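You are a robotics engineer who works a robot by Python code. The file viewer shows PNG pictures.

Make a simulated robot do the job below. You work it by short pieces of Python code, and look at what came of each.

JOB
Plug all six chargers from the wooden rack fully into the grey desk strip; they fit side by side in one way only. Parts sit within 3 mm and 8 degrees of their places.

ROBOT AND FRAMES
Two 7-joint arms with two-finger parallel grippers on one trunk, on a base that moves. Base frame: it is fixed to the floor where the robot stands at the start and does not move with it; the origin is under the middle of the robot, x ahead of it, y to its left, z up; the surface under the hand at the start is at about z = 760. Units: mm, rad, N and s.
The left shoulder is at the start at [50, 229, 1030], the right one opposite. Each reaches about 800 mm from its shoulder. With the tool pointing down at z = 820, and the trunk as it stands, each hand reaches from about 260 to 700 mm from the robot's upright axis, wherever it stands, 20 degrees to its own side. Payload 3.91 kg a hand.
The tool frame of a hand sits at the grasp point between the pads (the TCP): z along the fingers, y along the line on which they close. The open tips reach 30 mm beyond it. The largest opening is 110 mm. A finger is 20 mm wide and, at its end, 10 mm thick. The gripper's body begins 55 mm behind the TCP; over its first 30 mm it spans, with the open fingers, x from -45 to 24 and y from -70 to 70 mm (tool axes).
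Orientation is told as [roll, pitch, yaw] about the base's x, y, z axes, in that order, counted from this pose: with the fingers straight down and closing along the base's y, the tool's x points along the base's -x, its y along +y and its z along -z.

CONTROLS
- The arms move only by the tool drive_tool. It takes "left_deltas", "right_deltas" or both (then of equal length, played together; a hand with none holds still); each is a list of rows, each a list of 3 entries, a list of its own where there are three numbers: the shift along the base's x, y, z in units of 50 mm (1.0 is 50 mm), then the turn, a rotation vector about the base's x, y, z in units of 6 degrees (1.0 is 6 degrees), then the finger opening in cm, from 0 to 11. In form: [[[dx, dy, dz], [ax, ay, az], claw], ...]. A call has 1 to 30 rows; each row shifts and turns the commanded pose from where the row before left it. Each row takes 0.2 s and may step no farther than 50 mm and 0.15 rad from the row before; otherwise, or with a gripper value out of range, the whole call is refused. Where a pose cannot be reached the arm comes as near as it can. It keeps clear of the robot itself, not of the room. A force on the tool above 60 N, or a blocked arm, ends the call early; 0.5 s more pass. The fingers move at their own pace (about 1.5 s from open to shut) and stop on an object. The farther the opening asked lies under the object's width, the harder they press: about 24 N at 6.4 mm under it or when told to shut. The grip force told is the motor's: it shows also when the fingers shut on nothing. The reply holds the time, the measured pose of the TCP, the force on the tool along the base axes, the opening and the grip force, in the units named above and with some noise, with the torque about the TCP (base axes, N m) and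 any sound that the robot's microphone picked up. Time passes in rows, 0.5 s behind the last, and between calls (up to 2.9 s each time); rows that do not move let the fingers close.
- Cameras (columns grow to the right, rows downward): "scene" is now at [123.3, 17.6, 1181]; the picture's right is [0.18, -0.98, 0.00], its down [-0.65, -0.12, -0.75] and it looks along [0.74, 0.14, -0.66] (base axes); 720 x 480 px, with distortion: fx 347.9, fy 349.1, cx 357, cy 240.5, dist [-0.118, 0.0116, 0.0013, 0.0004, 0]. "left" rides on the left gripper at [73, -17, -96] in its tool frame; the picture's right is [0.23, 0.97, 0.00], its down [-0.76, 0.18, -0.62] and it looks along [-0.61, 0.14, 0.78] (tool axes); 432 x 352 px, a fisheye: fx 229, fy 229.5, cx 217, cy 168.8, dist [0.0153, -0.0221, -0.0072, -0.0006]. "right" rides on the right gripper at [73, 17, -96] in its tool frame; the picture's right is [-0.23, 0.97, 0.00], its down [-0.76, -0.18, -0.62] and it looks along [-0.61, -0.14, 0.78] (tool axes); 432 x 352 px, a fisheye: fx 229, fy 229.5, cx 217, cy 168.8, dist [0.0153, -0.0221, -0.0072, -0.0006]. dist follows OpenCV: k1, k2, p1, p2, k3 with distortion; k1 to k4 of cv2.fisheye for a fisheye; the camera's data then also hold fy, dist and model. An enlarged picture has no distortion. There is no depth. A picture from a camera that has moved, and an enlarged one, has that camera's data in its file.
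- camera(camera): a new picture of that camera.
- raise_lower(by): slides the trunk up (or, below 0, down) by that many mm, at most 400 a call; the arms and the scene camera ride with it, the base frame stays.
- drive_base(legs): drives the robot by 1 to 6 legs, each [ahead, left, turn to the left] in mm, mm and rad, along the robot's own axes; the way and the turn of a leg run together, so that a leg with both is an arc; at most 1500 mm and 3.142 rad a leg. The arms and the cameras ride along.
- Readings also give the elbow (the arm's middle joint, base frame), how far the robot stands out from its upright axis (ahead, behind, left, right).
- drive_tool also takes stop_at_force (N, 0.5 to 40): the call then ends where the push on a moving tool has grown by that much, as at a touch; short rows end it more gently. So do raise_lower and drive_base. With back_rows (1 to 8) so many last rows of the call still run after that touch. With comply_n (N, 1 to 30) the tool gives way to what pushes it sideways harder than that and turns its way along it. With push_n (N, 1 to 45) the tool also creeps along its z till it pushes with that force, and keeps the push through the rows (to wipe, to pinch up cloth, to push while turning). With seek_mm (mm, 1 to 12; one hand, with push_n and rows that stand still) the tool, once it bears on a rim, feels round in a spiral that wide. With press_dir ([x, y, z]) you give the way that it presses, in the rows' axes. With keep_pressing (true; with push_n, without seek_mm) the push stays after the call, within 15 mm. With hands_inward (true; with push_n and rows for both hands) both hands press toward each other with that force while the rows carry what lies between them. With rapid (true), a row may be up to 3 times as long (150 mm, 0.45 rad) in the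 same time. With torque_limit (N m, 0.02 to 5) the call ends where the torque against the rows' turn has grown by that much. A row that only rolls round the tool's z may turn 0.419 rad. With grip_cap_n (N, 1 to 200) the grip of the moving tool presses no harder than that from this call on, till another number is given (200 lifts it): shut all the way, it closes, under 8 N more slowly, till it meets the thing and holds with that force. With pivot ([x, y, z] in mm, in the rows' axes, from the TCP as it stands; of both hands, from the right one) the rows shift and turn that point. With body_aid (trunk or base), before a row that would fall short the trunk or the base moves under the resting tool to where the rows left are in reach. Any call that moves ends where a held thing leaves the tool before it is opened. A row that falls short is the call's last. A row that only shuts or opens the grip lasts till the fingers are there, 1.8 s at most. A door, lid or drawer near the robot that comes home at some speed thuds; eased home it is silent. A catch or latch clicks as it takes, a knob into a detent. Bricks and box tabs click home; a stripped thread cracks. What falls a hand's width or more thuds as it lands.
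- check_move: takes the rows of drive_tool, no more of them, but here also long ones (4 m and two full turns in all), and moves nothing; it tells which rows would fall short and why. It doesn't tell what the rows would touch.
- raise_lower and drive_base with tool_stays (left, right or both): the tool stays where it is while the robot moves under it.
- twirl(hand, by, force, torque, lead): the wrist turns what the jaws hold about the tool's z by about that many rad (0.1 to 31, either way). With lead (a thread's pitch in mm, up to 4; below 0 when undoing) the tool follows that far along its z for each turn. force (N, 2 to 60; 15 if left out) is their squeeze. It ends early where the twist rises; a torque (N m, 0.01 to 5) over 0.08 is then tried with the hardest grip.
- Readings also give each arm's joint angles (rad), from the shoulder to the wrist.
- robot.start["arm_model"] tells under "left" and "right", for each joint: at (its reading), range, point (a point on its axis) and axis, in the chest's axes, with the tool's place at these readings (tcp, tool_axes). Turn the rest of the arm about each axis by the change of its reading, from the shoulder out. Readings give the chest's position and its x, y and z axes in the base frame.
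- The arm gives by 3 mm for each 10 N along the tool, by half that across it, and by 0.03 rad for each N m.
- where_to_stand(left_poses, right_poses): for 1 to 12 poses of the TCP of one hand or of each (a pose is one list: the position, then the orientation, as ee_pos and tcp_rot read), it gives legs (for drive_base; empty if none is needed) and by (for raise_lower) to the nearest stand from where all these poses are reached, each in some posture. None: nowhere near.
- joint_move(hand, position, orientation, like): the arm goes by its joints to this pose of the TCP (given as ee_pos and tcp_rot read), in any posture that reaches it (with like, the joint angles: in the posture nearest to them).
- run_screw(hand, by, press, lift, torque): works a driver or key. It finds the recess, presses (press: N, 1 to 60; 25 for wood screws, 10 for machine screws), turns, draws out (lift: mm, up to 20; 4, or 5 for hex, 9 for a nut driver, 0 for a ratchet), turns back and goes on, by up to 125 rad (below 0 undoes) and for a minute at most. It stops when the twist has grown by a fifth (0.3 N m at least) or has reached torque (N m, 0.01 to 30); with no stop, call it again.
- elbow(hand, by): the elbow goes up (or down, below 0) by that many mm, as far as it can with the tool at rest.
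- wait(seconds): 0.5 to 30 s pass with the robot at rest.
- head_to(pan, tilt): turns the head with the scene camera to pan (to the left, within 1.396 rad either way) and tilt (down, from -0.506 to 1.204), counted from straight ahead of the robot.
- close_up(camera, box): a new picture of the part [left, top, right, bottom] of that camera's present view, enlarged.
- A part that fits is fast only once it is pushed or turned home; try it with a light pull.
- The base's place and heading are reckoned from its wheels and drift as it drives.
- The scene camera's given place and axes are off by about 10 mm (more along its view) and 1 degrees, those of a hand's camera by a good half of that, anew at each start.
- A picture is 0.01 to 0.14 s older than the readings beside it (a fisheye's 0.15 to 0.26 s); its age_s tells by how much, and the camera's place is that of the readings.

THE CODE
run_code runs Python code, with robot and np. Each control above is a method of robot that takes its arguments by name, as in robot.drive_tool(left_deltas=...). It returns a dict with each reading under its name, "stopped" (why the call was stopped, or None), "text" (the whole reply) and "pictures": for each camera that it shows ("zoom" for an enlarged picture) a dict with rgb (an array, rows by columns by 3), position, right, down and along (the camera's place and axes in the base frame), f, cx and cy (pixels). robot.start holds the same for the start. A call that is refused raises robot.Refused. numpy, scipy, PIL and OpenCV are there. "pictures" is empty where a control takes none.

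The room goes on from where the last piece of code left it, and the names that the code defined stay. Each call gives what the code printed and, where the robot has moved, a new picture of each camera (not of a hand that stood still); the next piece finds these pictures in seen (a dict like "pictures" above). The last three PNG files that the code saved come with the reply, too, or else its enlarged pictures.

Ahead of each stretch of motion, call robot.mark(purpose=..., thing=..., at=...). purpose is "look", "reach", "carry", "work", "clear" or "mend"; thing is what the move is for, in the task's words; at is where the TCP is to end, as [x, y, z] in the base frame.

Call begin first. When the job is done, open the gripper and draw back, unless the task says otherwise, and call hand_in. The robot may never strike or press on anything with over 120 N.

Request:
begin()

```text
The code runs in /workdir/runs/start0.
clock: 0.0
left_ee_pos: [419.4, 256.1, 1099.5]
left_tcp_rot: [0.001, 0.0, 0.002]
left_wrist_force: [0.0, 0.8, -0.2]
left_torque: [-0.01, 0.01, 0.0]
left_grip_width: 110.0
left_grasp_force: 0.1
left_joint angles: [2.168, 0.846, -1.55, 1.606, -1.127, 2.011, -2.276]
left_elbow: [232.0, 447.6, 1153.0]
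right_ee_pos: [407.7, -89.8, 1058.2]
right_tcp_rot: [0.002, 0.0, 0.0]
right_wrist_force: [-0.2, 0.1, -1.2]
right_torque: [0.01, 0.03, 0.0]
right_grip_width: 110.1
right_grasp_force: 0.1
right_joint angles: [1.845, 0.443, -1.21, 1.66, -1.251, 2.011, -1.808]
right_elbow: [323.8, -346.5, 1114.1]
trunk travel left (down, up): [-250.0, 253.0]
robot x, y, heading: [-2.3, 0.6, -0.002]
stands out: [468.0, 295.0, 511.0, 413.0]
chest position: [0.2, 0.4, 1031.0]
chest axes: [[1.0, 0.0, 0.0], [0.0, 1.0, 0.0], [0.0, 0.0, 1.0]]
head pan, tilt: [0.185, 0.719]
at 0 s; pictures: scene, right, left
```

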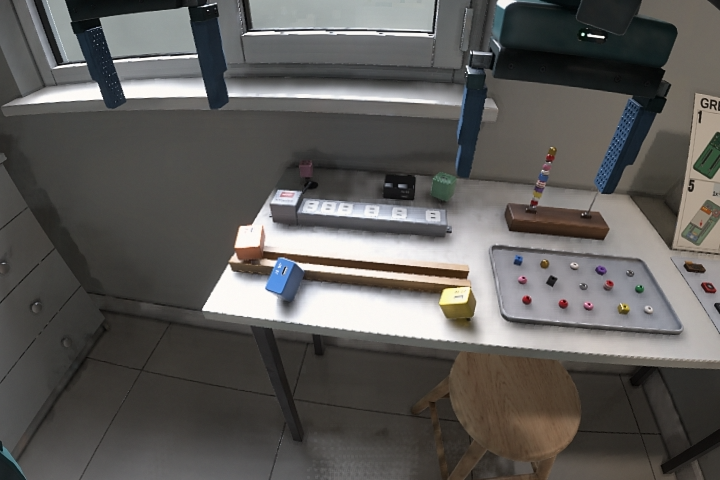

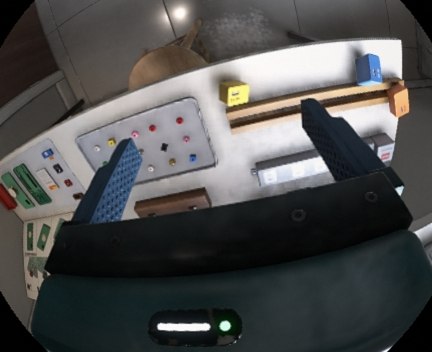

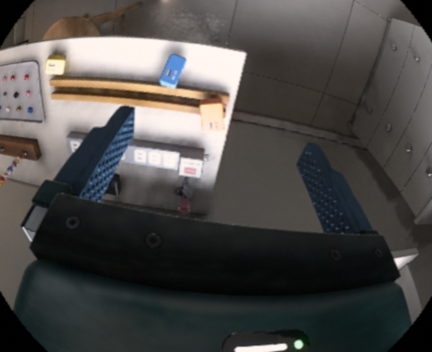

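```python
import cv2, json
from PIL import Image
print(robot.start.keys())
for k,v in robot.start['pictures'].items():
    print(k,{a:(b if a!='rgb' else b.shape) for a,b in v.items()})
def save(p,name):
    Image.fromarray(p['rgb']).save(name)
r=robot.close_up(camera='scene',box=[220,140,490,340]); z0=r['pictures']['zoom']; print({a:(b if a!='rgb' else b.shape) for a,b in z0.items()}); save(z0,'a.png')
r=robot.close_up(camera='scene',box=[260,150,380,240]); z1=r['pictures']['zoom']; save(z1,'b.png')
r=robot.close_up(camera='scene',box=[350,155,470,245]); z2=r['pictures']['zoom']; save(z2,'c.png')
print(r['text'])
```

```text
dict_keys(['stopped', 'text', 'clock', 'left_ee_pos', 'left_tcp_rot', 'left_wrist_force', 'left_torque', 'left_grip_width', 'left_grasp_force', 'left_joint angles', 'left_elbow', 'right_ee_pos', 'right_tcp_rot', 'right_wrist_force', 'right_torque', 'right_grip_width', 'right_grasp_force', 'right_joint angles', 'right_elbow', 'trunk travel left (down, up)', 'robot x, y, heading', 'stands out', 'chest position', 'chest axes', 'head pan, tilt', 'pictures', 'arm_model'])
scene {'position': array([ 123.3,   17.6, 1181. ]), 'right': array([ 0.1839, -0.9829,  0.    ]), 'down': array([-0.6469, -0.1211, -0.7529]), 'along': array([ 0.74  ,  0.1385, -0.6582]), 'f': 347.9, 'cx': 357.0, 'cy': 240.5, 'fy': 349.1, 'dist': array([-0.118 ,  0.0116,  0.0013,  0.0004,  0.    ]), 'model': 'radial', 'age_s': 0.032, 'rgb': (480, 720, 3)}
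right {'position': array([ 333.3,  -71. , 1154.1]), 'right': array([2.273e-01, 9.738e-01, 3.000e-04]), 'down': array([ 0.7616, -0.1779,  0.6232]), 'along': array([ 0.6069, -0.1414, -0.7821]), 'f': 229.0, 'cx': 217.0, 'cy': 168.8, 'fy': 229.5, 'dist': array([ 0.0153, -0.0221, -0.0072, -0.0006]), 'model': 'fisheye', 'age_s': 0.182, 'rgb': (352, 432, 3)}
left {'position': array([ 346.7,  239.1, 1195.9]), 'right': array([-2.287e-01,  9.735e-01,  1.000e-04]), 'down': array([0.7612, 0.1787, 0.6235]), 'along': array([ 0.6069,  0.1427, -0.7818]), 'f': 229.0, 'cx': 217.0, 'cy': 168.8, 'fy': 229.5, 'dist': array([ 0.0153, -0.0221, -0.0072, -0.0006]), 'model': 'fisheye', 'age_s': 0.235, 'rgb': (352, 432, 3)}
{'position': array([ 123.3,   17.6, 1181. ]), 'right': array([ 0.1839, -0.9829,  0.    ]), 'down': array([-0.6469, -0.1211, -0.7529]), 'along': array([ 0.74  ,  0.1385, -0.6582]), 'f': 817.0, 'cx': 365.1, 'cy': 242.6, 'age_s': 0.032, 'rgb': (482, 720, 3)}
5.27 times; it has an f, cx and cy of its own
at 0 s; pictures: a.png, b.png, c.png
```

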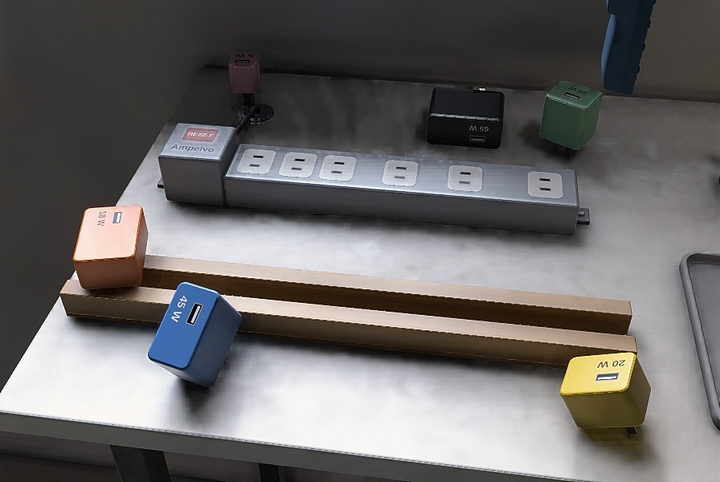

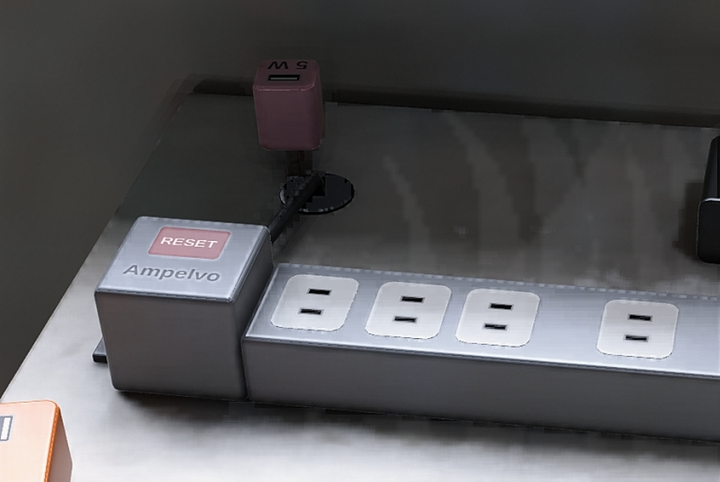

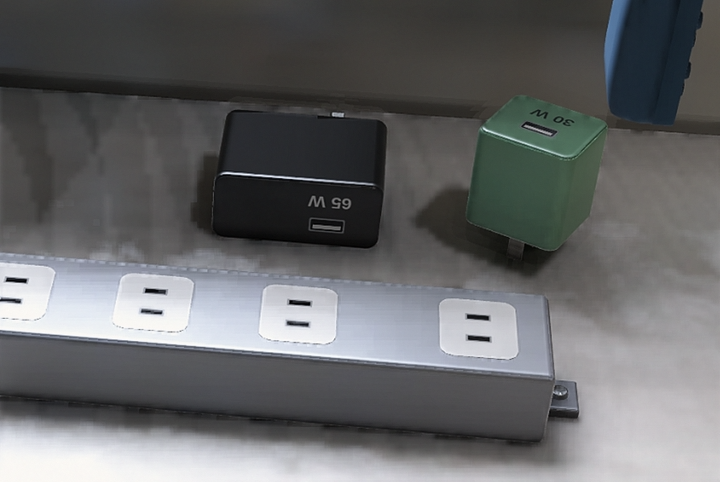

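```python
Z={}
def cu(cam,box,name):
    r=robot.close_up(camera=cam,box=box); z=r['pictures']['zoom']; Z[name]=z; save(z,name+'.png'); return z
cu('scene',[215,215,320,310],'s_ob')
cu('scene',[415,265,505,335],'s_y')
cu('scene',[270,150,350,215],'s_p')
```

```text
at 0 s; pictures: s_ob.png, s_y.png, s_p.png
```

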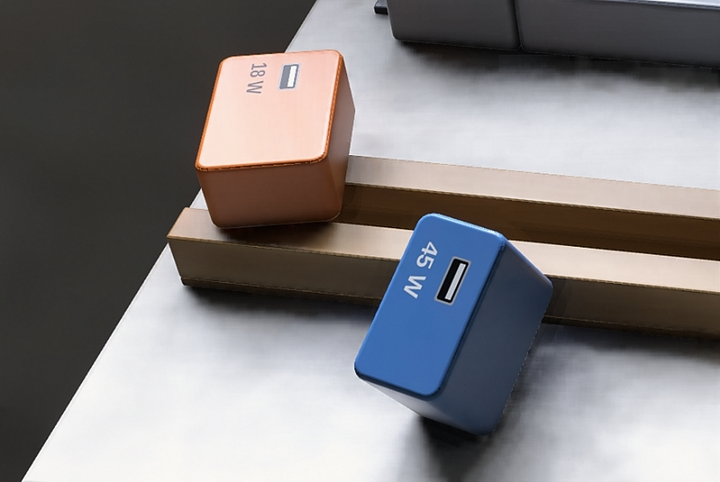

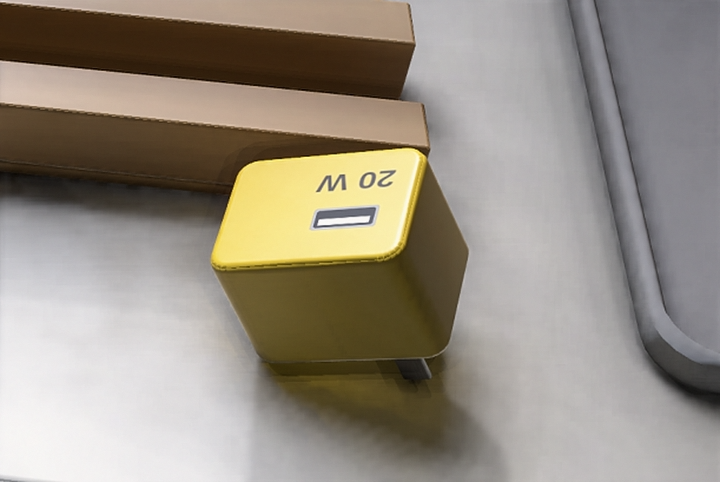

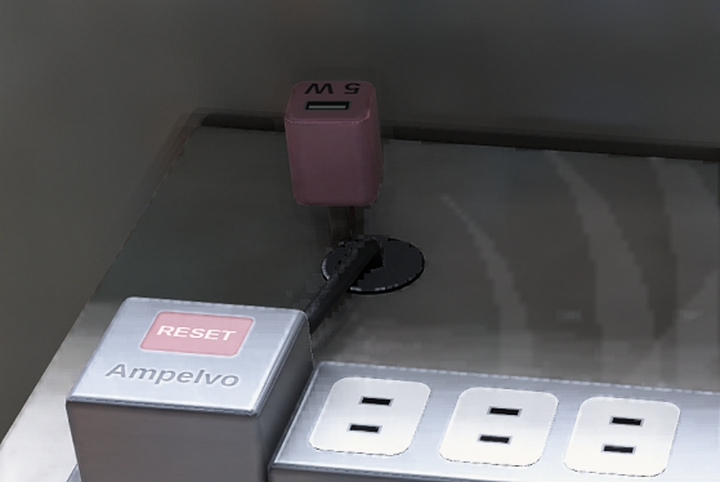

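```python
cu('left',[140,40,250,140],'l_ob')
cu('left',[60,130,230,230],'l_strip')
cu('right',[200,40,420,200],'r_all')
```

```text
at 0 s; pictures: l_ob.png, l_strip.png, r_all.png
```

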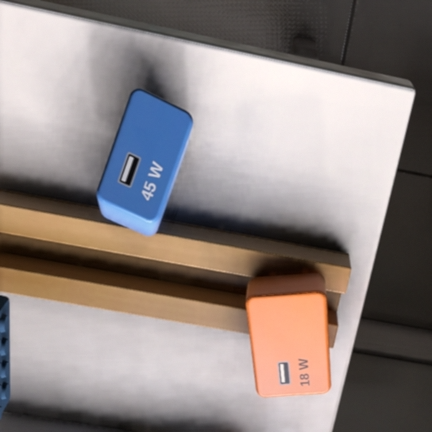

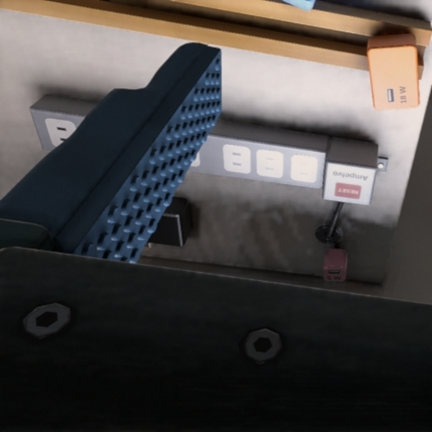

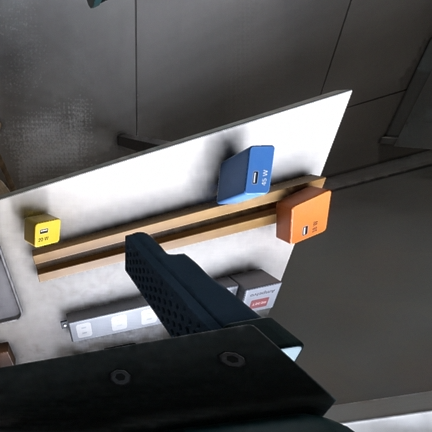

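```python
from scipy.spatial.transform import Rotation as Rot
from scipy.optimize import least_squares
np.set_printoptions(precision=2,suppress=True,linewidth=150)
def Rc(p): return np.stack([p['right'],p['down'],p['along']],1)
def camray(p,u,v):
    fy=p.get('fy',p['f'])
    if 'dist' in p and p.get('model'):
        K=np.array([[p['f'],0,p['cx']],[0,fy,p['cy']],[0,0,1]])
        pt=np.array([[[u,v]]],float)
        if p['model']=='fisheye': q=cv2.fisheye.undistortPoints(pt,K,np.array(p['dist']))
        else: q=cv2.undistortPointsIter(pt,K,np.array(p['dist']),None,None,(3,100,1e-9))
        x,y=q[0,0]
    else: x,y=(u-p['cx'])/p['f'],(v-p['cy'])/fy
    d=np.array([x,y,1.]); return d/np.linalg.norm(d)
def ray(p,u,v): return np.array(p['position'],float),Rc(p)@camray(p,u,v)
def onz(p,u,v,z):
    o,d=ray(p,u,v); return o+d*(z-o[2])/d[2]
def tri(obs):
    A=np.zeros((3,3));b=np.zeros(3);rs=[ray(*o) for o in obs]
    for o,d in rs:
        M=np.eye(3)-np.outer(d,d);A+=M;b+=M@o
    X=np.linalg.solve(A,b)
    return X,[float(np.round(np.linalg.norm(np.cross(X-o,d)),1)) for o,d in rs]
Z['a']=z0;Z['b']=z1;Z['c']=z2
for k,z in Z.items(): print(k,z['f'],z['cx'],z['cy'],z['rgb'].shape,z['along'])
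print('orange usb',tri([(Z['s_ob'],290,76),(Z['l_ob'],284,373),(Z['r_all'],305,230)]))
print('blue usb',tri([(Z['s_ob'],453,281),(Z['l_ob'],129,170),(Z['r_all'],255,177)]))
print('yellow usb',tri([(Z['s_y'],345,218),(Z['r_all'],44,229)]))
print('reset',tri([(Z['b'],189,242),(Z['l_strip'],349,190),(Z['r_all'],260,302)]))
print('purple usb',tri([(Z['b'],284,78),(Z['l_strip'],336,271)]))
for u,v in [(315,302),(408,309),(498,317),(638,328)]: print(onz(Z['b'],u,v,790))
for u,v in [(153,302),(298,313),(479,328)]: print(onz(Z['c'],u,v,790))
S=robot.start['pictures']['scene']
print('desk',onz(S,202,310,760),onz(S,719,361,760),onz(Z['b'],190,92,760),onz(Z['c'],600,127,760))
print('black',onz(Z['c'],213,236,760),onz(Z['c'],376,248,760))
print(robot.start['arm_model'])
```

```text
s_ob 1729.9 814.3 129.4 (482, 720, 3) [ 0.74  0.14 -0.66]
s_y 2313.3 -340.7 -162.7 (482, 720, 3) [ 0.74  0.14 -0.66]
s_p 2528.3 706.8 666.7 (482, 720, 3) [ 0.74  0.14 -0.66]
l_ob 778.5 305.7 520.4 (432, 432, 3) [ 0.61  0.14 -0.78]
l_strip 479.7 403.9 186.0 (432, 432, 3) [ 0.61  0.14 -0.78]
r_all 262.6 21.7 320.4 (432, 432, 3) [ 0.61 -0.14 -0.78]
a 817.0 365.1 242.6 (482, 720, 3) [ 0.74  0.14 -0.66]
b 1834.5 559.5 484.9 (482, 720, 3) [ 0.74  0.14 -0.66]
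c 1832.4 74.6 458.5 (482, 720, 3) [ 0.74  0.14 -0.66]
orange usb (array([547.22, 277.53, 800.1 ]), [4.3, 5.8, 4.0])
blue usb (array([457.05, 184.48, 808.67]), [4.9, 5.6, 3.2])
yellow usb (array([464.41, -69.  , 792.65]), [0.9, 0.9])
reset (array([666.95, 257.86, 797.76]), [3.0, 6.2, 4.2])
purple usb (array([803.5 , 263.11, 794.83]), [4.4, 4.4])
[646.29 206.4  790.  ]
[648.3  171.92 790.  ]
[649.49 138.71 790.  ]
[652.18  87.92 790.  ]
[652.04  87.91 790.  ]
[655.02  36.08 790.  ]
[657.92 -27.54 790.  ]
desk [394.47 310.3  760.  ] [ 429.07 -477.52  760.  ] [836.2  324.62 760.  ] [857.04 -80.33 760.  ]
black [741.63  76.26 760.  ] [745.23  10.78 760.  ]
{'left': {'at': [2.16805, 0.84614, -1.54968, 1.60553, -1.12783, 2.00992, -2.27661], 'range': [[-1.15192, 2.96706], [-0.40143, 2.56563], [-2.56563, 2.56563], [0.03491, 2.51327], [-2.86234, 2.86234], [-2.00713, 2.00713], [-3.00197, 3.00197]], 'point': [[50.0, 164.6, 0.0], [50.0, 229.0, 0.0], [101.0, 298.6, 34.7], [232.0, 447.9, 124.3], [299.8, 396.3, 172.9], [419.7, 255.9, 259.7], [419.7, 255.9, 204.7]], 'axis': [[0.0, -1.0, 0.0], [-0.5624, 0.0, 0.8268], [-0.5481, -0.7488, -0.3728], [0.5754, -0.0141, -0.8177], [-0.5877, 0.6883, -0.4254], [0.7606, 0.6493, -0.0002], [0.0, 0.0003, 1.0]], 'slides': [False, False, False, False, False, False, False], 'tcp': [419.7, 255.8, 69.7], 'tool_axes': [[-1.0, -0.0008, 0.0], [-0.0008, 1.0, -0.0003], [0.0, -0.0003, -1.0]]}, 'right': {'at': [1.84551, 0.44419, -1.21021, 1.65946, -1.25192, 2.00992, -1.80834], 'range': [[-1.15192, 2.96706], [-0.40143, 2.56563], [-2.56563, 2.56563], [0.03491, 2.51327], [-2.86234, 2.86234], [-2.00713, 2.00713], [-3.00197, 3.00197]], 'point': [[50.0, -164.6, 0.0], [50.0, -229.0, 0.0], [130.8, -269.0, 22.8], [325.3, -345.3, 84.9], [363.5, -267.9, 131.4], [407.0, -88.5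, 218.1], [407.0, -88.5, 163.1]], 'axis': [[0.0, -1.0, 0.0], [0.2712, 0.0, -0.9625], [0.8691, -0.4297, 0.2449], [-0.3997, -0.3186, 0.8595], [0.2131, 0.8797, 0.4252], [-0.9719, 0.2354, 0.0], [0.0, 0.0, -1.0]], 'slides': [False, False, False, False, False, False, False], 'tcp': [407.0, -88.5, 28.1], 'tool_axes': [[-1.0, 0.0001, 0.0], [0.0001, 1.0, 0.0], [0.0, 0.0, -1.0]]}}
at 0 s; pictures: none, as the robot has not moved
```

```python
cu('scene',[0,0,520,220],'s_sill')
cu('scene',[180,280,660,480],'s_floor')
cu('left',[280,150,432,320],'l_sill')
print('leg',onz(S,298,440,0),onz(S,319,354,0),'stool',onz(S,515,400,450), onz(S,418,413,0))
for u,v in [(5,112),(100,110),(300,113),(497,121),(497,108),(300,95),(5,104)]:
    o,d=ray(S,u,v); print((u,v),[ (o+d*(x-o[0])/d[0]).round() for x in (800,830,860)])
```

```text
leg [466.38 274.18   0.  ] [783.52 288.     0.  ] stool [ 493.97 -261.52  450.  ] [625.59 -97.09   0.  ]
(5, 112) [array([ 800., 1185.,  909.]), array([ 830., 1237.,  897.]), array([ 860., 1289.,  885.])]
(100, 110) [array([800., 798., 907.]), array([830., 832., 895.]), array([860., 867., 883.])]
(300, 113) [array([800., 265., 912.]), array([830., 276., 901.]), array([860., 287., 889.])]
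(497, 121) [array([ 800., -130.,  928.]), array([ 830., -137.,  917.]), array([ 860., -143.,  906.])]
(497, 108) [array([ 800., -124.,  953.]), array([ 830., -131.,  943.]), array([ 860., -137.,  933.])]
(300, 95) [array([800., 262., 950.]), array([830., 273., 940.]), array([860., 283., 930.])]
(5, 104) [array([ 800., 1166.,  933.]), array([ 830., 1217.,  922.]), array([ 860., 1268.,  911.])]
at 0 s; pictures: s_sill.png, s_floor.png, l_sill.png
```

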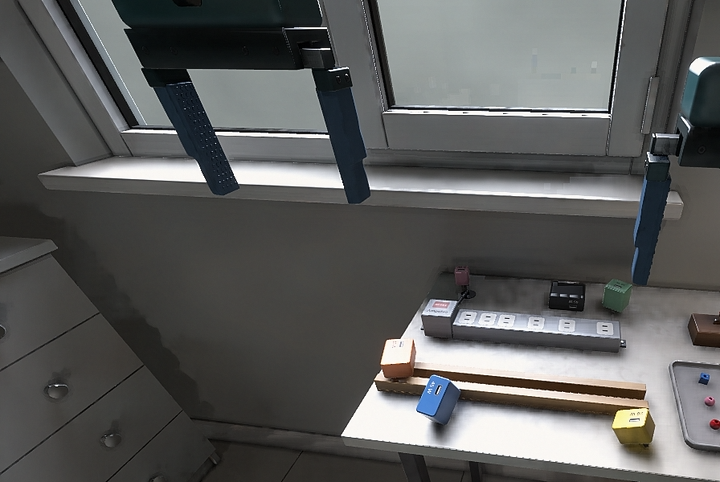

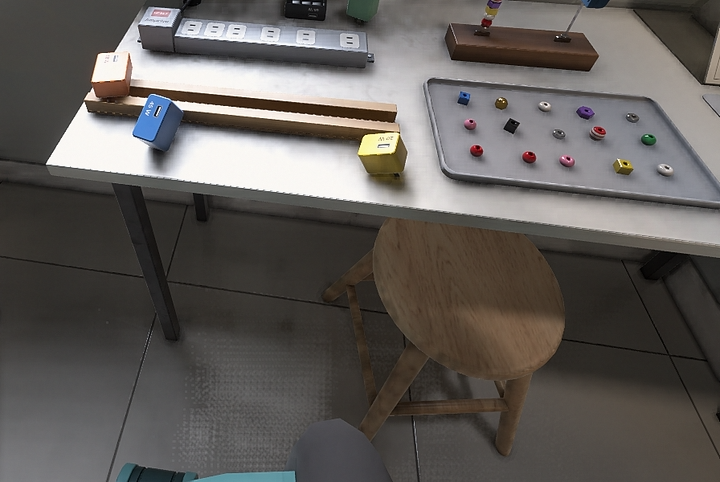

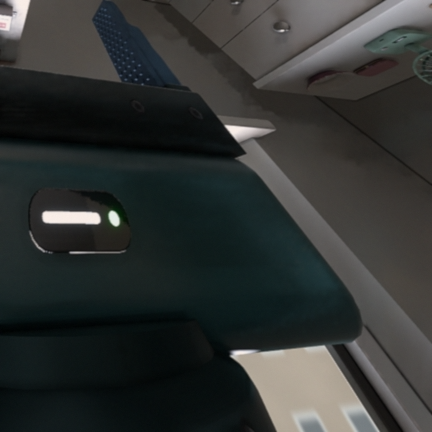

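```python
print('sill corner',tri([(Z['s_sill'],38,175),(Z['l_sill'],271,122)]))
F=Z['s_floor']
print('stool feet',onz(F,505,455,0),onz(F,325,300,0),onz(F,365,435,60),'desk legs',onz(F,172,339,0),onz(F,202,220,0))
print('base', onz(F,335,420,200),onz(F,335,420,300),onz(F,335,420,100))
print('wall foot',onz(Z['s_sill'],215,440,0),onz(Z['s_sill'],340,452,0),onz(F,0,182,0),onz(F,300,222,0))
for z in (920,935,950): print(z,[onz(Z['s_sill'],u,v,z).round() for u,v in [(38,175),(200,183),(400,193),(682,205),(678,192),(110,157),(500,170)]])
for z in (400,450,500): print('seat',z,[onz(F,u,v,z).round() for u,v in [(373,260),(565,320),(490,379),(420,350)]])
cu('scene',[372,160,430,210],'s_k')
cu('scene',[420,160,470,210],'s_g')
cu('right',[210,70,270,120],'r_y')
```

```text
sill corner (array([ 725.21, 1054.84,  951.32]), [5.3, 5.3])
stool feet [ 386.38 -456.66    0.  ] [622.58 -79.32   0.  ] [ 354.33 -167.89   60.  ] desk legs [465.69 273.84   0.  ] [781.56 286.54   0.  ]
base [336.97 -92.8  200.  ] [315.19 -81.55 300.  ] [ 358.75 -104.05  100.  ]
wall foot [ 779.78 1286.98    0.  ] [816.52 804.28   0.  ] [792.16 943.41   0.  ] [827.66   5.39   0.  ]
920 [array([ 815., 1218.,  920.]), array([833., 827., 920.]), array([852., 392., 920.]), array([ 887., -144.,  920.]), array([ 958., -145.,  920.]), array([ 964., 1202.,  920.]), array([1036.,  233.,  920.])]
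935 [array([ 775., 1149.,  935.]), array([792., 780., 935.]), array([810., 371., 935.]), array([ 843., -135.,  935.]), array([ 910., -136.,  935.]), array([ 916., 1134.,  935.]), array([984., 220., 935.])]
950 [array([ 735., 1080.,  950.]), array([751., 734., 950.]), array([768., 349., 950.]), array([ 799., -125.,  950.]), array([ 862., -126.,  950.]), array([ 868., 1066.,  950.]), array([931., 208., 950.])]
seat 400 [array([ 539., -127.,  400.]), array([ 494., -432.,  400.]), array([ 385., -295.,  400.]), array([ 406., -196.,  400.])]
seat 450 [array([ 512., -118.,  450.]), array([ 470., -403.,  450.]), array([ 368., -275.,  450.]), array([ 388., -182.,  450.])]
seat 500 [array([ 485., -108.,  500.]), array([ 446., -374.,  500.]), array([ 352., -255.,  500.]), array([ 370., -169.,  500.])]
at 0 s; pictures: s_k.png, s_g.png, r_y.png
```

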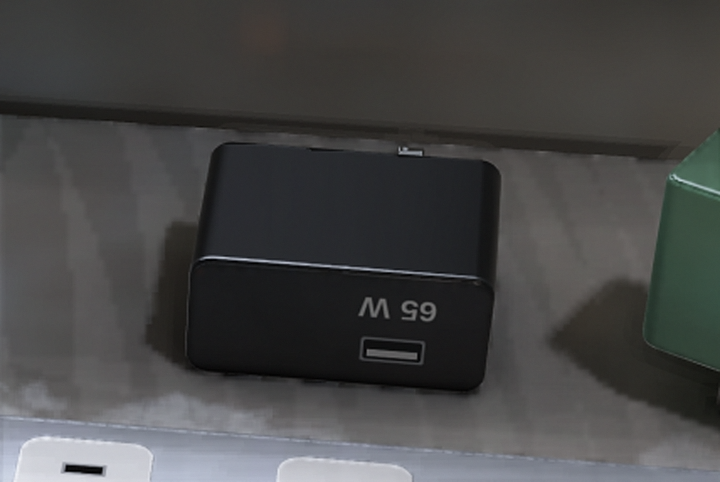

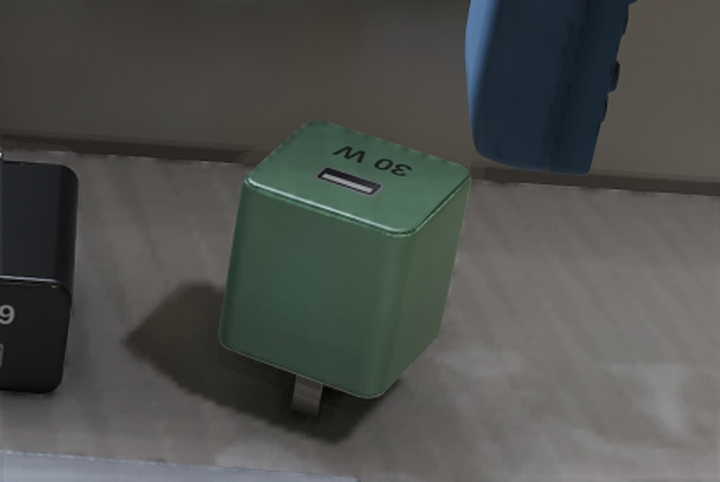

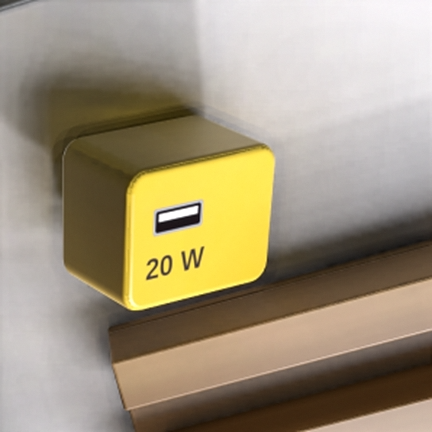

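```python
cu('left',[145,45,205,100],'l_b')
cu('left',[185,85,240,140],'l_o')
cu('left',[130,135,215,225],'l_s1')
```

```text
at 0 s; pictures: l_b.png, l_o.png, l_s1.png
```

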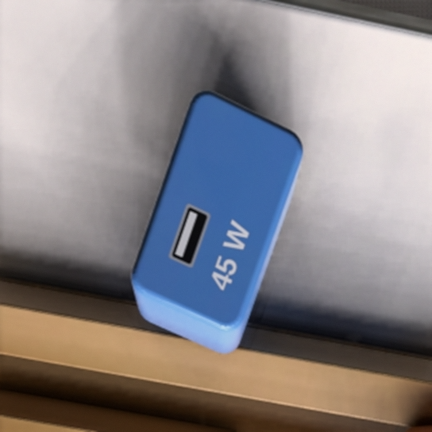

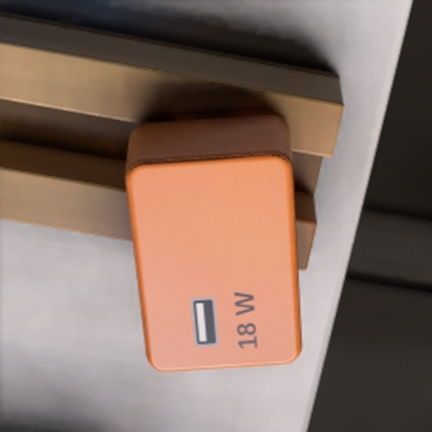

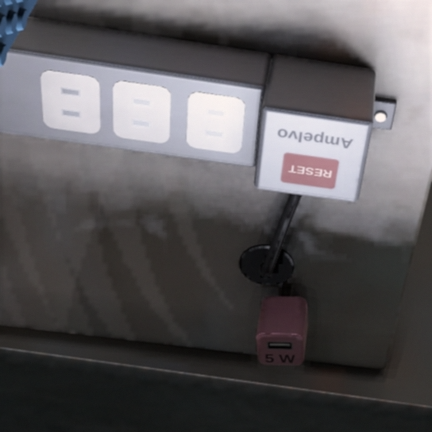

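```python
cu('right',[345,40,420,125],'r_ob')
cu('right',[245,140,335,200],'r_s')
cu('left',[35,45,115,125],'l_y')
```

```text
at 0 s; pictures: r_ob.png, r_s.png, l_y.png
```

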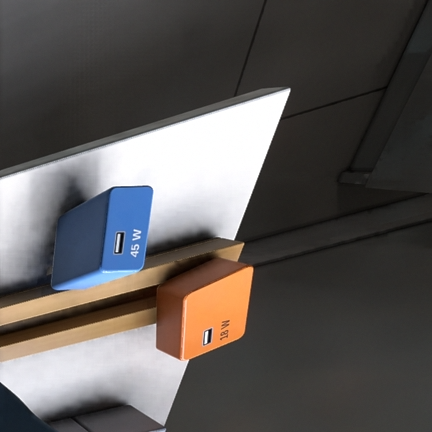

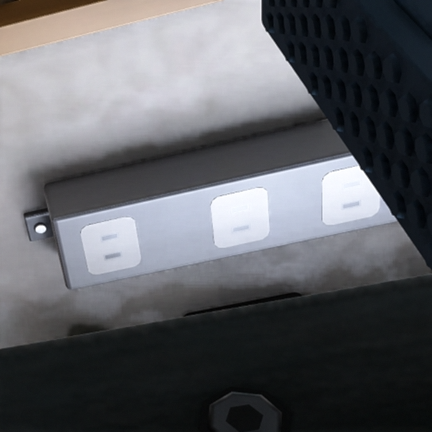

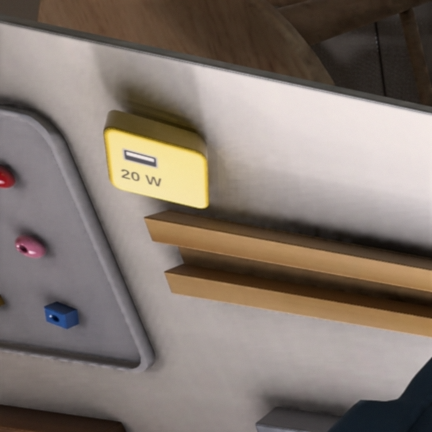

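```python
CAM={}
for k in Z: CAM[k]='left' if k.startswith('l_') else 'right' if k.startswith('r_') else 'scene'
for k,z in Z.items(): z['cam']=CAM[k]; z['shot']=CAM[k]+'0'; z['stand']=0
def cu(cam,box,name,shot=None,sv=True):
    r=robot.close_up(camera=cam,box=[int(round(b)) for b in box]); z=r['pictures']['zoom']; z['cam']=cam; z['shot']=cam+str(SHOT if shot is None else shot); z['stand']=STAND; Z[name]=z
    if sv: save(z,name+'.png')
    return z
SHOT=0;STAND=0
OBS={
'o_usb':[('s_ob',290,76),('l_o',204,321),('r_ob',208,337)],
'b_usb':[('s_ob',453,281),('l_b',189,235),('r_ob',119,243)],
'y_usb':[('s_y',345,218),('r_y',179,217),('l_y',141,159)],
'p_usb':[('s_p',328,105),('l_s1',280,345)],
'reset':[('s_p',196,333),('l_s1',310,171),('r_all',260,302)],
's1':[('b',315,302),('l_s1',216,122)],
's2':[('b',408,309),('l_s1',141,112)],
's3':[('b',498,317),('l_s1',71,102)],
's4':[('c',153,302),('b',638,328),('r_s',351,194)],
's5':[('c',298,313),('r_s',240,218)],
's6':[('c',479,328),('r_s',111,247)],
'desk':[('r_ob',290,88),('l_ob',414,90),('s_floor',47,165)],
'rk_lf':[('s_ob',167,236),('l_o',342,104),('r_ob',244,242)],
'rk_rb':[('s_y',423,102),('r_y',113,365),('l_y',153,241)],
'rk2_rf':[('s_y',415,42),('l_y',165,272)],
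'rk_rf':[('l_y',144,218),('r_y',108,325)],
'scr_r':[('c',560,392),('r_s',40,229)],
'sill':[('s_sill',38,175),('l_sill',271,122)],
}
MOUNT={c:np.zeros(6) for c in ('scene','left','right')}
def pose(z,M=None):
    m=(M or MOUNT)[z['cam']]; R0=Rc(z); U,_,Vt=np.linalg.svd(R0); R0=U@Vt
    return np.array(z['position'])+R0@m[:3], R0@Rot.from_rotvec(m[3:]).as_matrix()
def proj(z,X,M=None):
    o,R=pose(z,M); q=(np.atleast_2d(X)-o)@R
    return np.stack([z['f']*q[:,0]/q[:,2]+z['cx'],z['f']*q[:,1]/q[:,2]+z['cy']],1)
def ray(p,u,v):
    if 'cam' in p:
        o,R=pose(p); return o,R@camray(p,u,v)
    return np.array(p['position'],float),Rc(p)@camray(p,u,v)
def BA0():
    names=list(OBS); X0=[tri([(Z[k],u,v) for k,u,v in OBS[n]])[0] for n in names]
    def res(x):
        M={c:x[6*i:6*i+6] for i,c in enumerate(('scene','left','right'))}
        r=[M['scene']/np.array([6,6,10,.012,.012,.012]),M['left']/np.array([3.5,3.5,5,.007,.007,.007]),M['right']/np.array([3.5,3.5,5,.007,.007,.007])]
        for i,n in enumerate(names):
            X=x[18+3*i:21+3*i]
            for k,u,v in OBS[n]: r.append((proj(Z[k],X,M)[0]-[u,v])/1.5)
        P={n:x[18+3*i:21+3*i] for i,n in enumerate(names)}
        zs=np.array([P['s%d'%i][2] for i in range(1,7)]); r.append((zs-zs.mean())/.2)
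        zs=np.array([P[n][2] for n in ('rk_lf','rk_rb','rk2_rf','rk_rf')]); r.append((zs-zs.mean())/.2)
        return np.concatenate(r)
    s=least_squares(res,np.concatenate([np.zeros(18)]+X0),loss='soft_l1',x_scale='jac')
    x=s.x
    for i,c in enumerate(('scene','left','right')): MOUNT[c]=x[6*i:6*i+6]; print(c,MOUNT[c][:3],np.degrees(MOUNT[c][3:]))
    P={n:x[18+3*i:21+3*i] for i,n in enumerate(names)}
    for n in names: print(n,P[n],[ (proj(Z[k],P[n])[0]-[u,v]).round(1).tolist() for k,u,v in OBS[n]])
    return P
P=BA0()
print([np.linalg.norm(P['s%d'%(i+1)]-P['s%d'%i]).round(1) for i in range(1,6)])
```

```text
scene [1.62 2.03 3.82] [ 0.48  0.09 -0.12]
left [ 0.79 -2.63  0.68] [0.11 0.35 0.32]
right [ 0.48  4.04 -1.97] [0.2  0.07 0.23]
o_usb [546.94 277.67 802.86] [[-0.2, 0.0], [-0.1, 0.1], [-0.1, -0.2]]
b_usb [456.88 185.31 810.79] [[1.3, -0.2], [0.5, 0.1], [0.5, -1.1]]
y_usb [468.07 -69.25 794.27] [[-0.2, -1.0], [-1.3, -1.3], [0.6, 0.8]]
p_usb [800.74 261.52 797.  ] [[-0.0, 0.0], [-0.1, 0.1]]
reset [668.95 258.1  798.26] [[-0.1, -0.3], [0.3, -0.8], [-1.2, 1.2]]
s1 [661.55 208.53 782.97] [[-0.5, -0.2], [-0.6, -0.1]]
s2 [663.47 172.98 782.99] [[0.5, 0.2], [0.8, -0.0]]
s3 [664.94 139.37 782.98] [[0.1, -0.2], [0.1, -0.2]]
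s4 [667.71  87.69 782.98] [[-0.1, -0.3], [-0.2, -0.1], [-0.5, -0.3]]
s5 [670.72  34.86 782.98] [[-0.2, -0.0], [-0.3, -0.0]]
s6 [674.26 -29.87 782.98] [[-0.6, -0.8], [-1.5, -0.7]]
desk [404.4  313.74 748.46] [[-0.1, -0.2], [-0.2, 0.1], [-0.5, -0.0]]
rk_lf [491.05 302.39 775.06] [[-0.0, 0.4], [-0.5, 0.2], [1.6, 0.2]]
rk_rb [522.28 -92.98 775.1 ] [[0.7, 6.7], [9.6, 38.1], [-0.0, -0.9]]
rk2_rf [544.04 -92.28 775.11] [[0.1, 0.8], [0.4, 2.2]]
rk_rf [499.71 -92.02 775.04] [[-1.7, -15.2], [1.1, 0.8]]
scr_r [676.83 -63.07 756.33] [[-0.7, -0.5], [-1.6, -0.4]]
sill [ 712.11 1030.83  959.4 ] [[0.8, 0.4], [1.8, 0.3]]
[np.float64(35.6), np.float64(33.6), np.float64(51.8), np.float64(52.9), np.float64(64.8)]
at 0 s; pictures: none, as the robot has not moved
```

```python
OBS['rk_rb']=[('s_y',423,102),('l_y',153,241)]; OBS['rk_rf']=[('l_y',144,218),('r_y',113,365)]
del OBS['rk_rf']
OBS['rk_rf']=[('l_y',144,218),('r_y',113,365)]
P=BA0()
from scipy.spatial import ConvexHull
from scipy.ndimage import map_coordinates, gaussian_filter
def ring(L,W,r,n=7):
    pts=[]
    for (sx,sy,a0) in [(1,1,0),(-1,1,90),(-1,-1,180),(1,-1,270)]:
        a=np.radians(a0+np.linspace(0,90,n)); pts.append(np.stack([sx*(L/2-r)+r*np.cos(a),sy*(W/2-r)+r*np.sin(a)],1))
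    return np.concatenate(pts)
FIL=1.0
def boxpts(L,W,H,r):
    out=[]
    for ins,z in [(FIL,0),(FIL*.29,-FIL*.29),(0,-FIL),(0,-H+FIL),(FIL*.29,-H+FIL*.29),(FIL,-H)]:
        g=ring(L-2*ins,W-2*ins,max(r-ins,.1)); out.append(np.c_[g,np.full(len(g),z)])
    return np.concatenate(out)
def T(c,X): return c['t']+np.atleast_2d(X)@c['R'].T
def hull(z,c,M=None):
    q=proj(z,T(c,boxpts(*c['dim'])),M); return q[ConvexHull(q).vertices]
def sd_poly(h,p):
    e=np.roll(h,-1,0)-h; l=np.linalg.norm(e,axis=1); ok=l>1e-6; h=h[ok]; e=e[ok]/l[ok,None]; n=np.stack([e[:,1],-e[:,0]],1)
    return ((p[:,None,:]-h[None])*n[None]).sum(2).max(1)
def snap(z,h,rng,step=6,thr=4):
    im=gaussian_filter(z['rgb'].astype(float),(0.8,0.8,0)); im=np.sqrt(im)*12
    e=np.roll(h,-1,0)-h; l=np.linalg.norm(e,axis=1); cum=np.r_[0,np.cumsum(l)]; out=[]
    for s in np.arange(0,cum[-1],step):
        i=np.searchsorted(cum,s,'right')-1; d=e[i]/l[i]; p=h[i]+d*(s-cum[i]); n=np.array([d[1],-d[0]])
        ts=np.arange(-rng-1,rng+1.01,.25); q=p+ts[:,None]*n
        if q[:,0].min()<1 or q[:,1].min()<1 or q[:,0].max()>im.shape[1]-2 or q[:,1].max()>im.shape[0]-2: continue
        v=np.stack([map_coordinates(im[...,k],[q[:,1],q[:,0]],order=1) for k in range(3)],1)
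        g=np.linalg.norm(v[8:]-v[:-8],axis=1); j=np.argmax(g*np.exp(-.5*(ts[4:-4]/(1.5*rng))**2))
        if g[j]>thr and 0<j<len(g)-1:
            w=np.where(np.abs(np.arange(len(g))-j)<=4,np.maximum(g-.7*g[j],0),0); out.append(p+n*(w@ts[4:-4]/w.sum()))
    return np.array(out).reshape(-1,2)
def draw(z,cs,sc=1,extra=None):
    im=cv2.resize(z['rgb'],None,fx=sc,fy=sc,interpolation=cv2.INTER_CUBIC).copy()
    def pl(q,col,cl=True): cv2.polylines(im,[np.round(((q+.5)*sc-.5)*16).astype(np.int32)],cl,col,1,cv2.LINE_AA,4)
    for c in cs:
        L,W,H,r=c['dim']; pl(hull(z,c),(0,255,0)); g=ring(L-.6,W-.6,r); pl(proj(z,T(c,np.c_[g,np.full(len(g),-.3)])),(255,0,255))
        ua,ub=c['usb']; pl(proj(z,T(c,[[ua-7,ub-3,0],[ua+7,ub-3,0],[ua+7,ub+3,0],[ua-7,ub+3,0]])),(0,255,255))
        pa=c.get('pa',ua)
        for s in (-1,1): pl(proj(z,T(c,[[pa-3.15,s*6.35,-H],[pa+3.15,s*6.35,-H],[pa+3.15,s*6.35,-H-PL],[pa-3.15,s*6.35,-H-PL]])),(255,60,0))
    for X in (extra or []): pl(proj(z,np.array(X,float)),(255,255,0),False)
    return im
PL=16
def mont(ims,name,h=None,cols=None):
    h=h or max(i.shape[0] for i in ims); ims=[cv2.resize(i,(int(i.shape[1]*h/i.shape[0]),h),interpolation=cv2.INTER_AREA if i.shape[0]>h else cv2.INTER_CUBIC) for i in ims]
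    cols=cols or len(ims); rows=[np.concatenate(ims[i:i+cols],1) for i in range(0,len(ims),cols)]; w=max(r.shape[1] for r in rows)
    Image.fromarray(np.concatenate([np.pad(r,((0,0),(0,w-r.shape[1]),(0,0))) for r in rows],0)).save(name)
def pack(c): return np.r_[c['t'],Rot.from_matrix(c['R']).as_rotvec(),c['dim'],c['usb']]
def unpack(x,c0):
    c=dict(c0); c.update(t=x[:3].copy(),R=Rot.from_rotvec(x[3:6]).as_matrix(),dim=x[6:10].copy(),usb=x[10:12].copy()); return c
def fit_init(c,corn,usb,extra=None):
    # corn: (pic,u,v,sa,sb,top?) rough picks at the rounded corners
    def res(x):
        d=unpack(x,c); L,W,H,r=d['dim']; o=[]
        for k,u,v,sa,sb,tp in corn: o.append(proj(Z[k],T(d,[sa*(L/2-1.3),sb*(W/2-1.3),0 if tp else -H]))[0]-[u,v])
        for k,u,v in usb: o.append(3*(proj(Z[k],T(d,[*d['usb'],0]))[0]-[u,v]))
        o.append((d['dim']-c['dim'])*[.1,.1,.1,10])
        if extra: o.append(extra(d))
        return np.concatenate(o)
    return unpack(least_squares(res,pack(c),x_scale='jac').x,c)
def fit_edges(c,views,usb,rngs=(7,4,3),extra=None,dimw=(.1,.1,.1,1)):
    c0=c
    for rng in rngs:
        pts={k:snap(Z[k],hull(Z[k],c),rng) for k in views}
        def res(x):
            d=unpack(x,c); o=[sd_poly(hull(Z[k],d),pts[k]) for k in views]
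            for k,u,v in usb: o.append(2*(proj(Z[k],T(d,[*d['usb'],0]))[0]-[u,v]))
            o.append((d['dim']-c0['dim'])*np.array(dimw)); o.append((d['usb']-c0['usb'])*.01)
            if extra: o.append(extra(d))
            return np.concatenate(o)
        s=least_squares(res,pack(c),x_scale='jac',loss='soft_l1',f_scale=.7); c=unpack(s.x,c)
    c['mad']=float(np.median(np.abs(s.fun))); return c
def lowest(c):
    L,W,H,r=c['dim']; pa=c.get('pa',c['usb'][0])
    return T(c,boxpts(*c['dim']))[:,2].min(), T(c,[[pa+i*3.15,s*6.35,-H-PL] for i in(-1,1) for s in(-1,1)])[:,2]
def show(n,c): print(n,'t',c['t'],'dim',c['dim'],'usb',c['usb'],'a',c['R'][:,0].round(3).tolist(),'c',c['R'][:,2].round(3).tolist(),'mad',round(c.get('mad',0),2),'low',lowest(c))
def mk(t,yaw,dim): return dict(t=np.array(t,float),R=Rot.from_euler('z',yaw,degrees=True).as_matrix(),dim=np.array(dim,float),usb=np.array([-5.,3]))
C={}
c=fit_init(mk([535,280,803],180,[48,34,30,4]),[('s_ob',222,60,-1,-1,1),('s_ob',339,52,-1,1,1),('s_ob',323,160,1,1,1),('s_ob',198,167,1,-1,1),('s_ob',220,226,1,-1,0),('s_ob',337,218,1,1,0),('l_o',131,170,1,1,1),('l_o',287,158,1,-1,1),('l_o',297,360,-1,-1,1),('l_o',152,367,-1,1,1)],OBS['o_usb'])
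C['o']=fit_edges(c,['s_ob','l_o','r_ob'],OBS['o_usb'])
c=fit_init(mk([450,190,805],180,[52,30,40,4]),[('s_ob',424,216,-1,-1,1),('s_ob',504,238,-1,1,1),('s_ob',435,396,1,1,1),('s_ob',357,372,1,-1,1),('s_ob',490,431,1,1,0),('s_ob',552,284,-1,1,0),('l_b',200,95,1,1,1),('l_b',300,142,1,-1,1),('l_b',232,324,-1,-1,1),('l_b',133,280,-1,1,1)],OBS['b_usb'])
C['b']=fit_edges(c,['s_ob','l_b','r_ob'],OBS['b_usb'])
c=fit_init(mk([470,-62,794],90,[40,30,34,4]),[('s_y',243,165,1,-1,1),('s_y',422,151,-1,-1,1),('s_y',398,255,-1,1,1),('s_y',214,266,1,1,1),('s_y',264,360,1,1,0),('s_y',443,353,-1,1,0),('r_y',133,177,-1,1,1),('r_y',270,149,1,1,1),('r_y',264,275,1,-1,1),('r_y',131,306,-1,-1,1)],OBS['y_usb'])
C['y']=fit_edges(c,['s_y','l_y','r_y'],OBS['y_usb'])
for n in C: show(n,C[n])
mont([draw(Z['s_ob'],[C['o'],C['b']]),draw(Z['l_o'],[C['o']]),draw(Z['l_b'],[C['b']])],'m1.png')
mont([draw(Z['s_y'],[C['y']]),draw(Z['r_y'],[C['y']]),draw(Z['r_ob'],[C['o'],C['b']])],'m2.png')
```

```text
scene [1.71 1.36 4.42] [ 0.43  0.07 -0.09]
left [ 0.94 -2.95  1.2 ] [0.01 0.41 0.19]
right [ 0.29  4.03 -2.56] [0.19 0.03 0.33]
o_usb [547.79 278.19 802.47] [[-0.5, 0.1], [-0.3, 0.2], [-0.3, -0.3]]
b_usb [457.69 185.68 810.56] [[1.2, -0.4], [0.7, -0.2], [0.3, -0.5]]
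y_usb [468.76 -69.15 793.61] [[0.1, 0.2], [0.3, 0.6], [0.1, -1.1]]
p_usb [803.99 262.76 795.17] [[-0.1, 0.1], [-0.1, 0.1]]
reset [670.75 258.93 797.17] [[-0.2, -0.3], [0.1, -0.6], [-1.3, 1.1]]
s1 [663.49 209.28 781.7 ] [[-0.4, -0.2], [-0.6, -0.0]]
s2 [665.46 173.62 781.72] [[0.6, 0.1], [0.9, -0.0]]
s3 [666.96 139.93 781.71] [[0.2, -0.2], [0.2, -0.3]]
s4 [669.58  88.08 781.71] [[-0.0, -0.2], [-0.0, 0.1], [-0.1, -0.1]]
s5 [672.51  35.04 781.71] [[0.1, 0.2], [0.2, 0.2]]
s6 [675.99 -29.83 781.7 ] [[-0.3, -0.5], [-0.6, -0.5]]
desk [404.92 313.78 748.96] [[-0.2, -0.1], [-0.1, 0.0], [-0.5, -0.3]]
rk_lf [491.7  302.74 774.92] [[-0.1, 0.4], [-0.5, 0.2], [1.4, 0.1]]
rk_rb [524.83 -92.66 774.95] [[0.1, 0.3], [0.2, 0.5]]
rk2_rf [544.68 -91.93 774.94] [[-0.1, 0.3], [-0.4, 0.6]]
scr_r [678.42 -63.1  755.07] [[-0.3, -0.2], [-0.6, -0.2]]
sill [ 706.95 1021.26  961.77] [[0.6, 0.3], [1.1, 0.2]]
rk_rf [510.75 -93.59 774.93] [[-0.1, 0.0], [0.0, 0.0]]
o t [532.17 278.17 801.5 ] dim [61.14 42.56 26.47  4.85] usb [-15.44   4.53] a [-0.956, -0.295, -0.002] c [-0.002, -0.001, 1.0] mad 0.3 low (np.float64(774.969062151391), array([759.08, 759.08, 759.07, 759.07]))
b t [451.56 191.64 806.26] dim [53.66 30.15 46.6   4.98] usb [-8.39  4.59] a [-0.864, 0.18, -0.47] c [-0.46, 0.099, 0.883] mad 0.61 low (np.float64(752.880072666697), array([756.41, 756.44, 753.45, 753.48]))
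y t [474.51 -63.98 789.68] dim [43.02 34.18 30.23  4.37] usb [-7.43  4.39] a [0.194, 0.835, -0.515] c [0.124, 0.5, 0.857] mad 0.54 low (np.float64(753.0034791985247), array([755.46, 755.55, 752.22, 752.3 ]))
at 0 s; pictures: m1.png, m2.png
```

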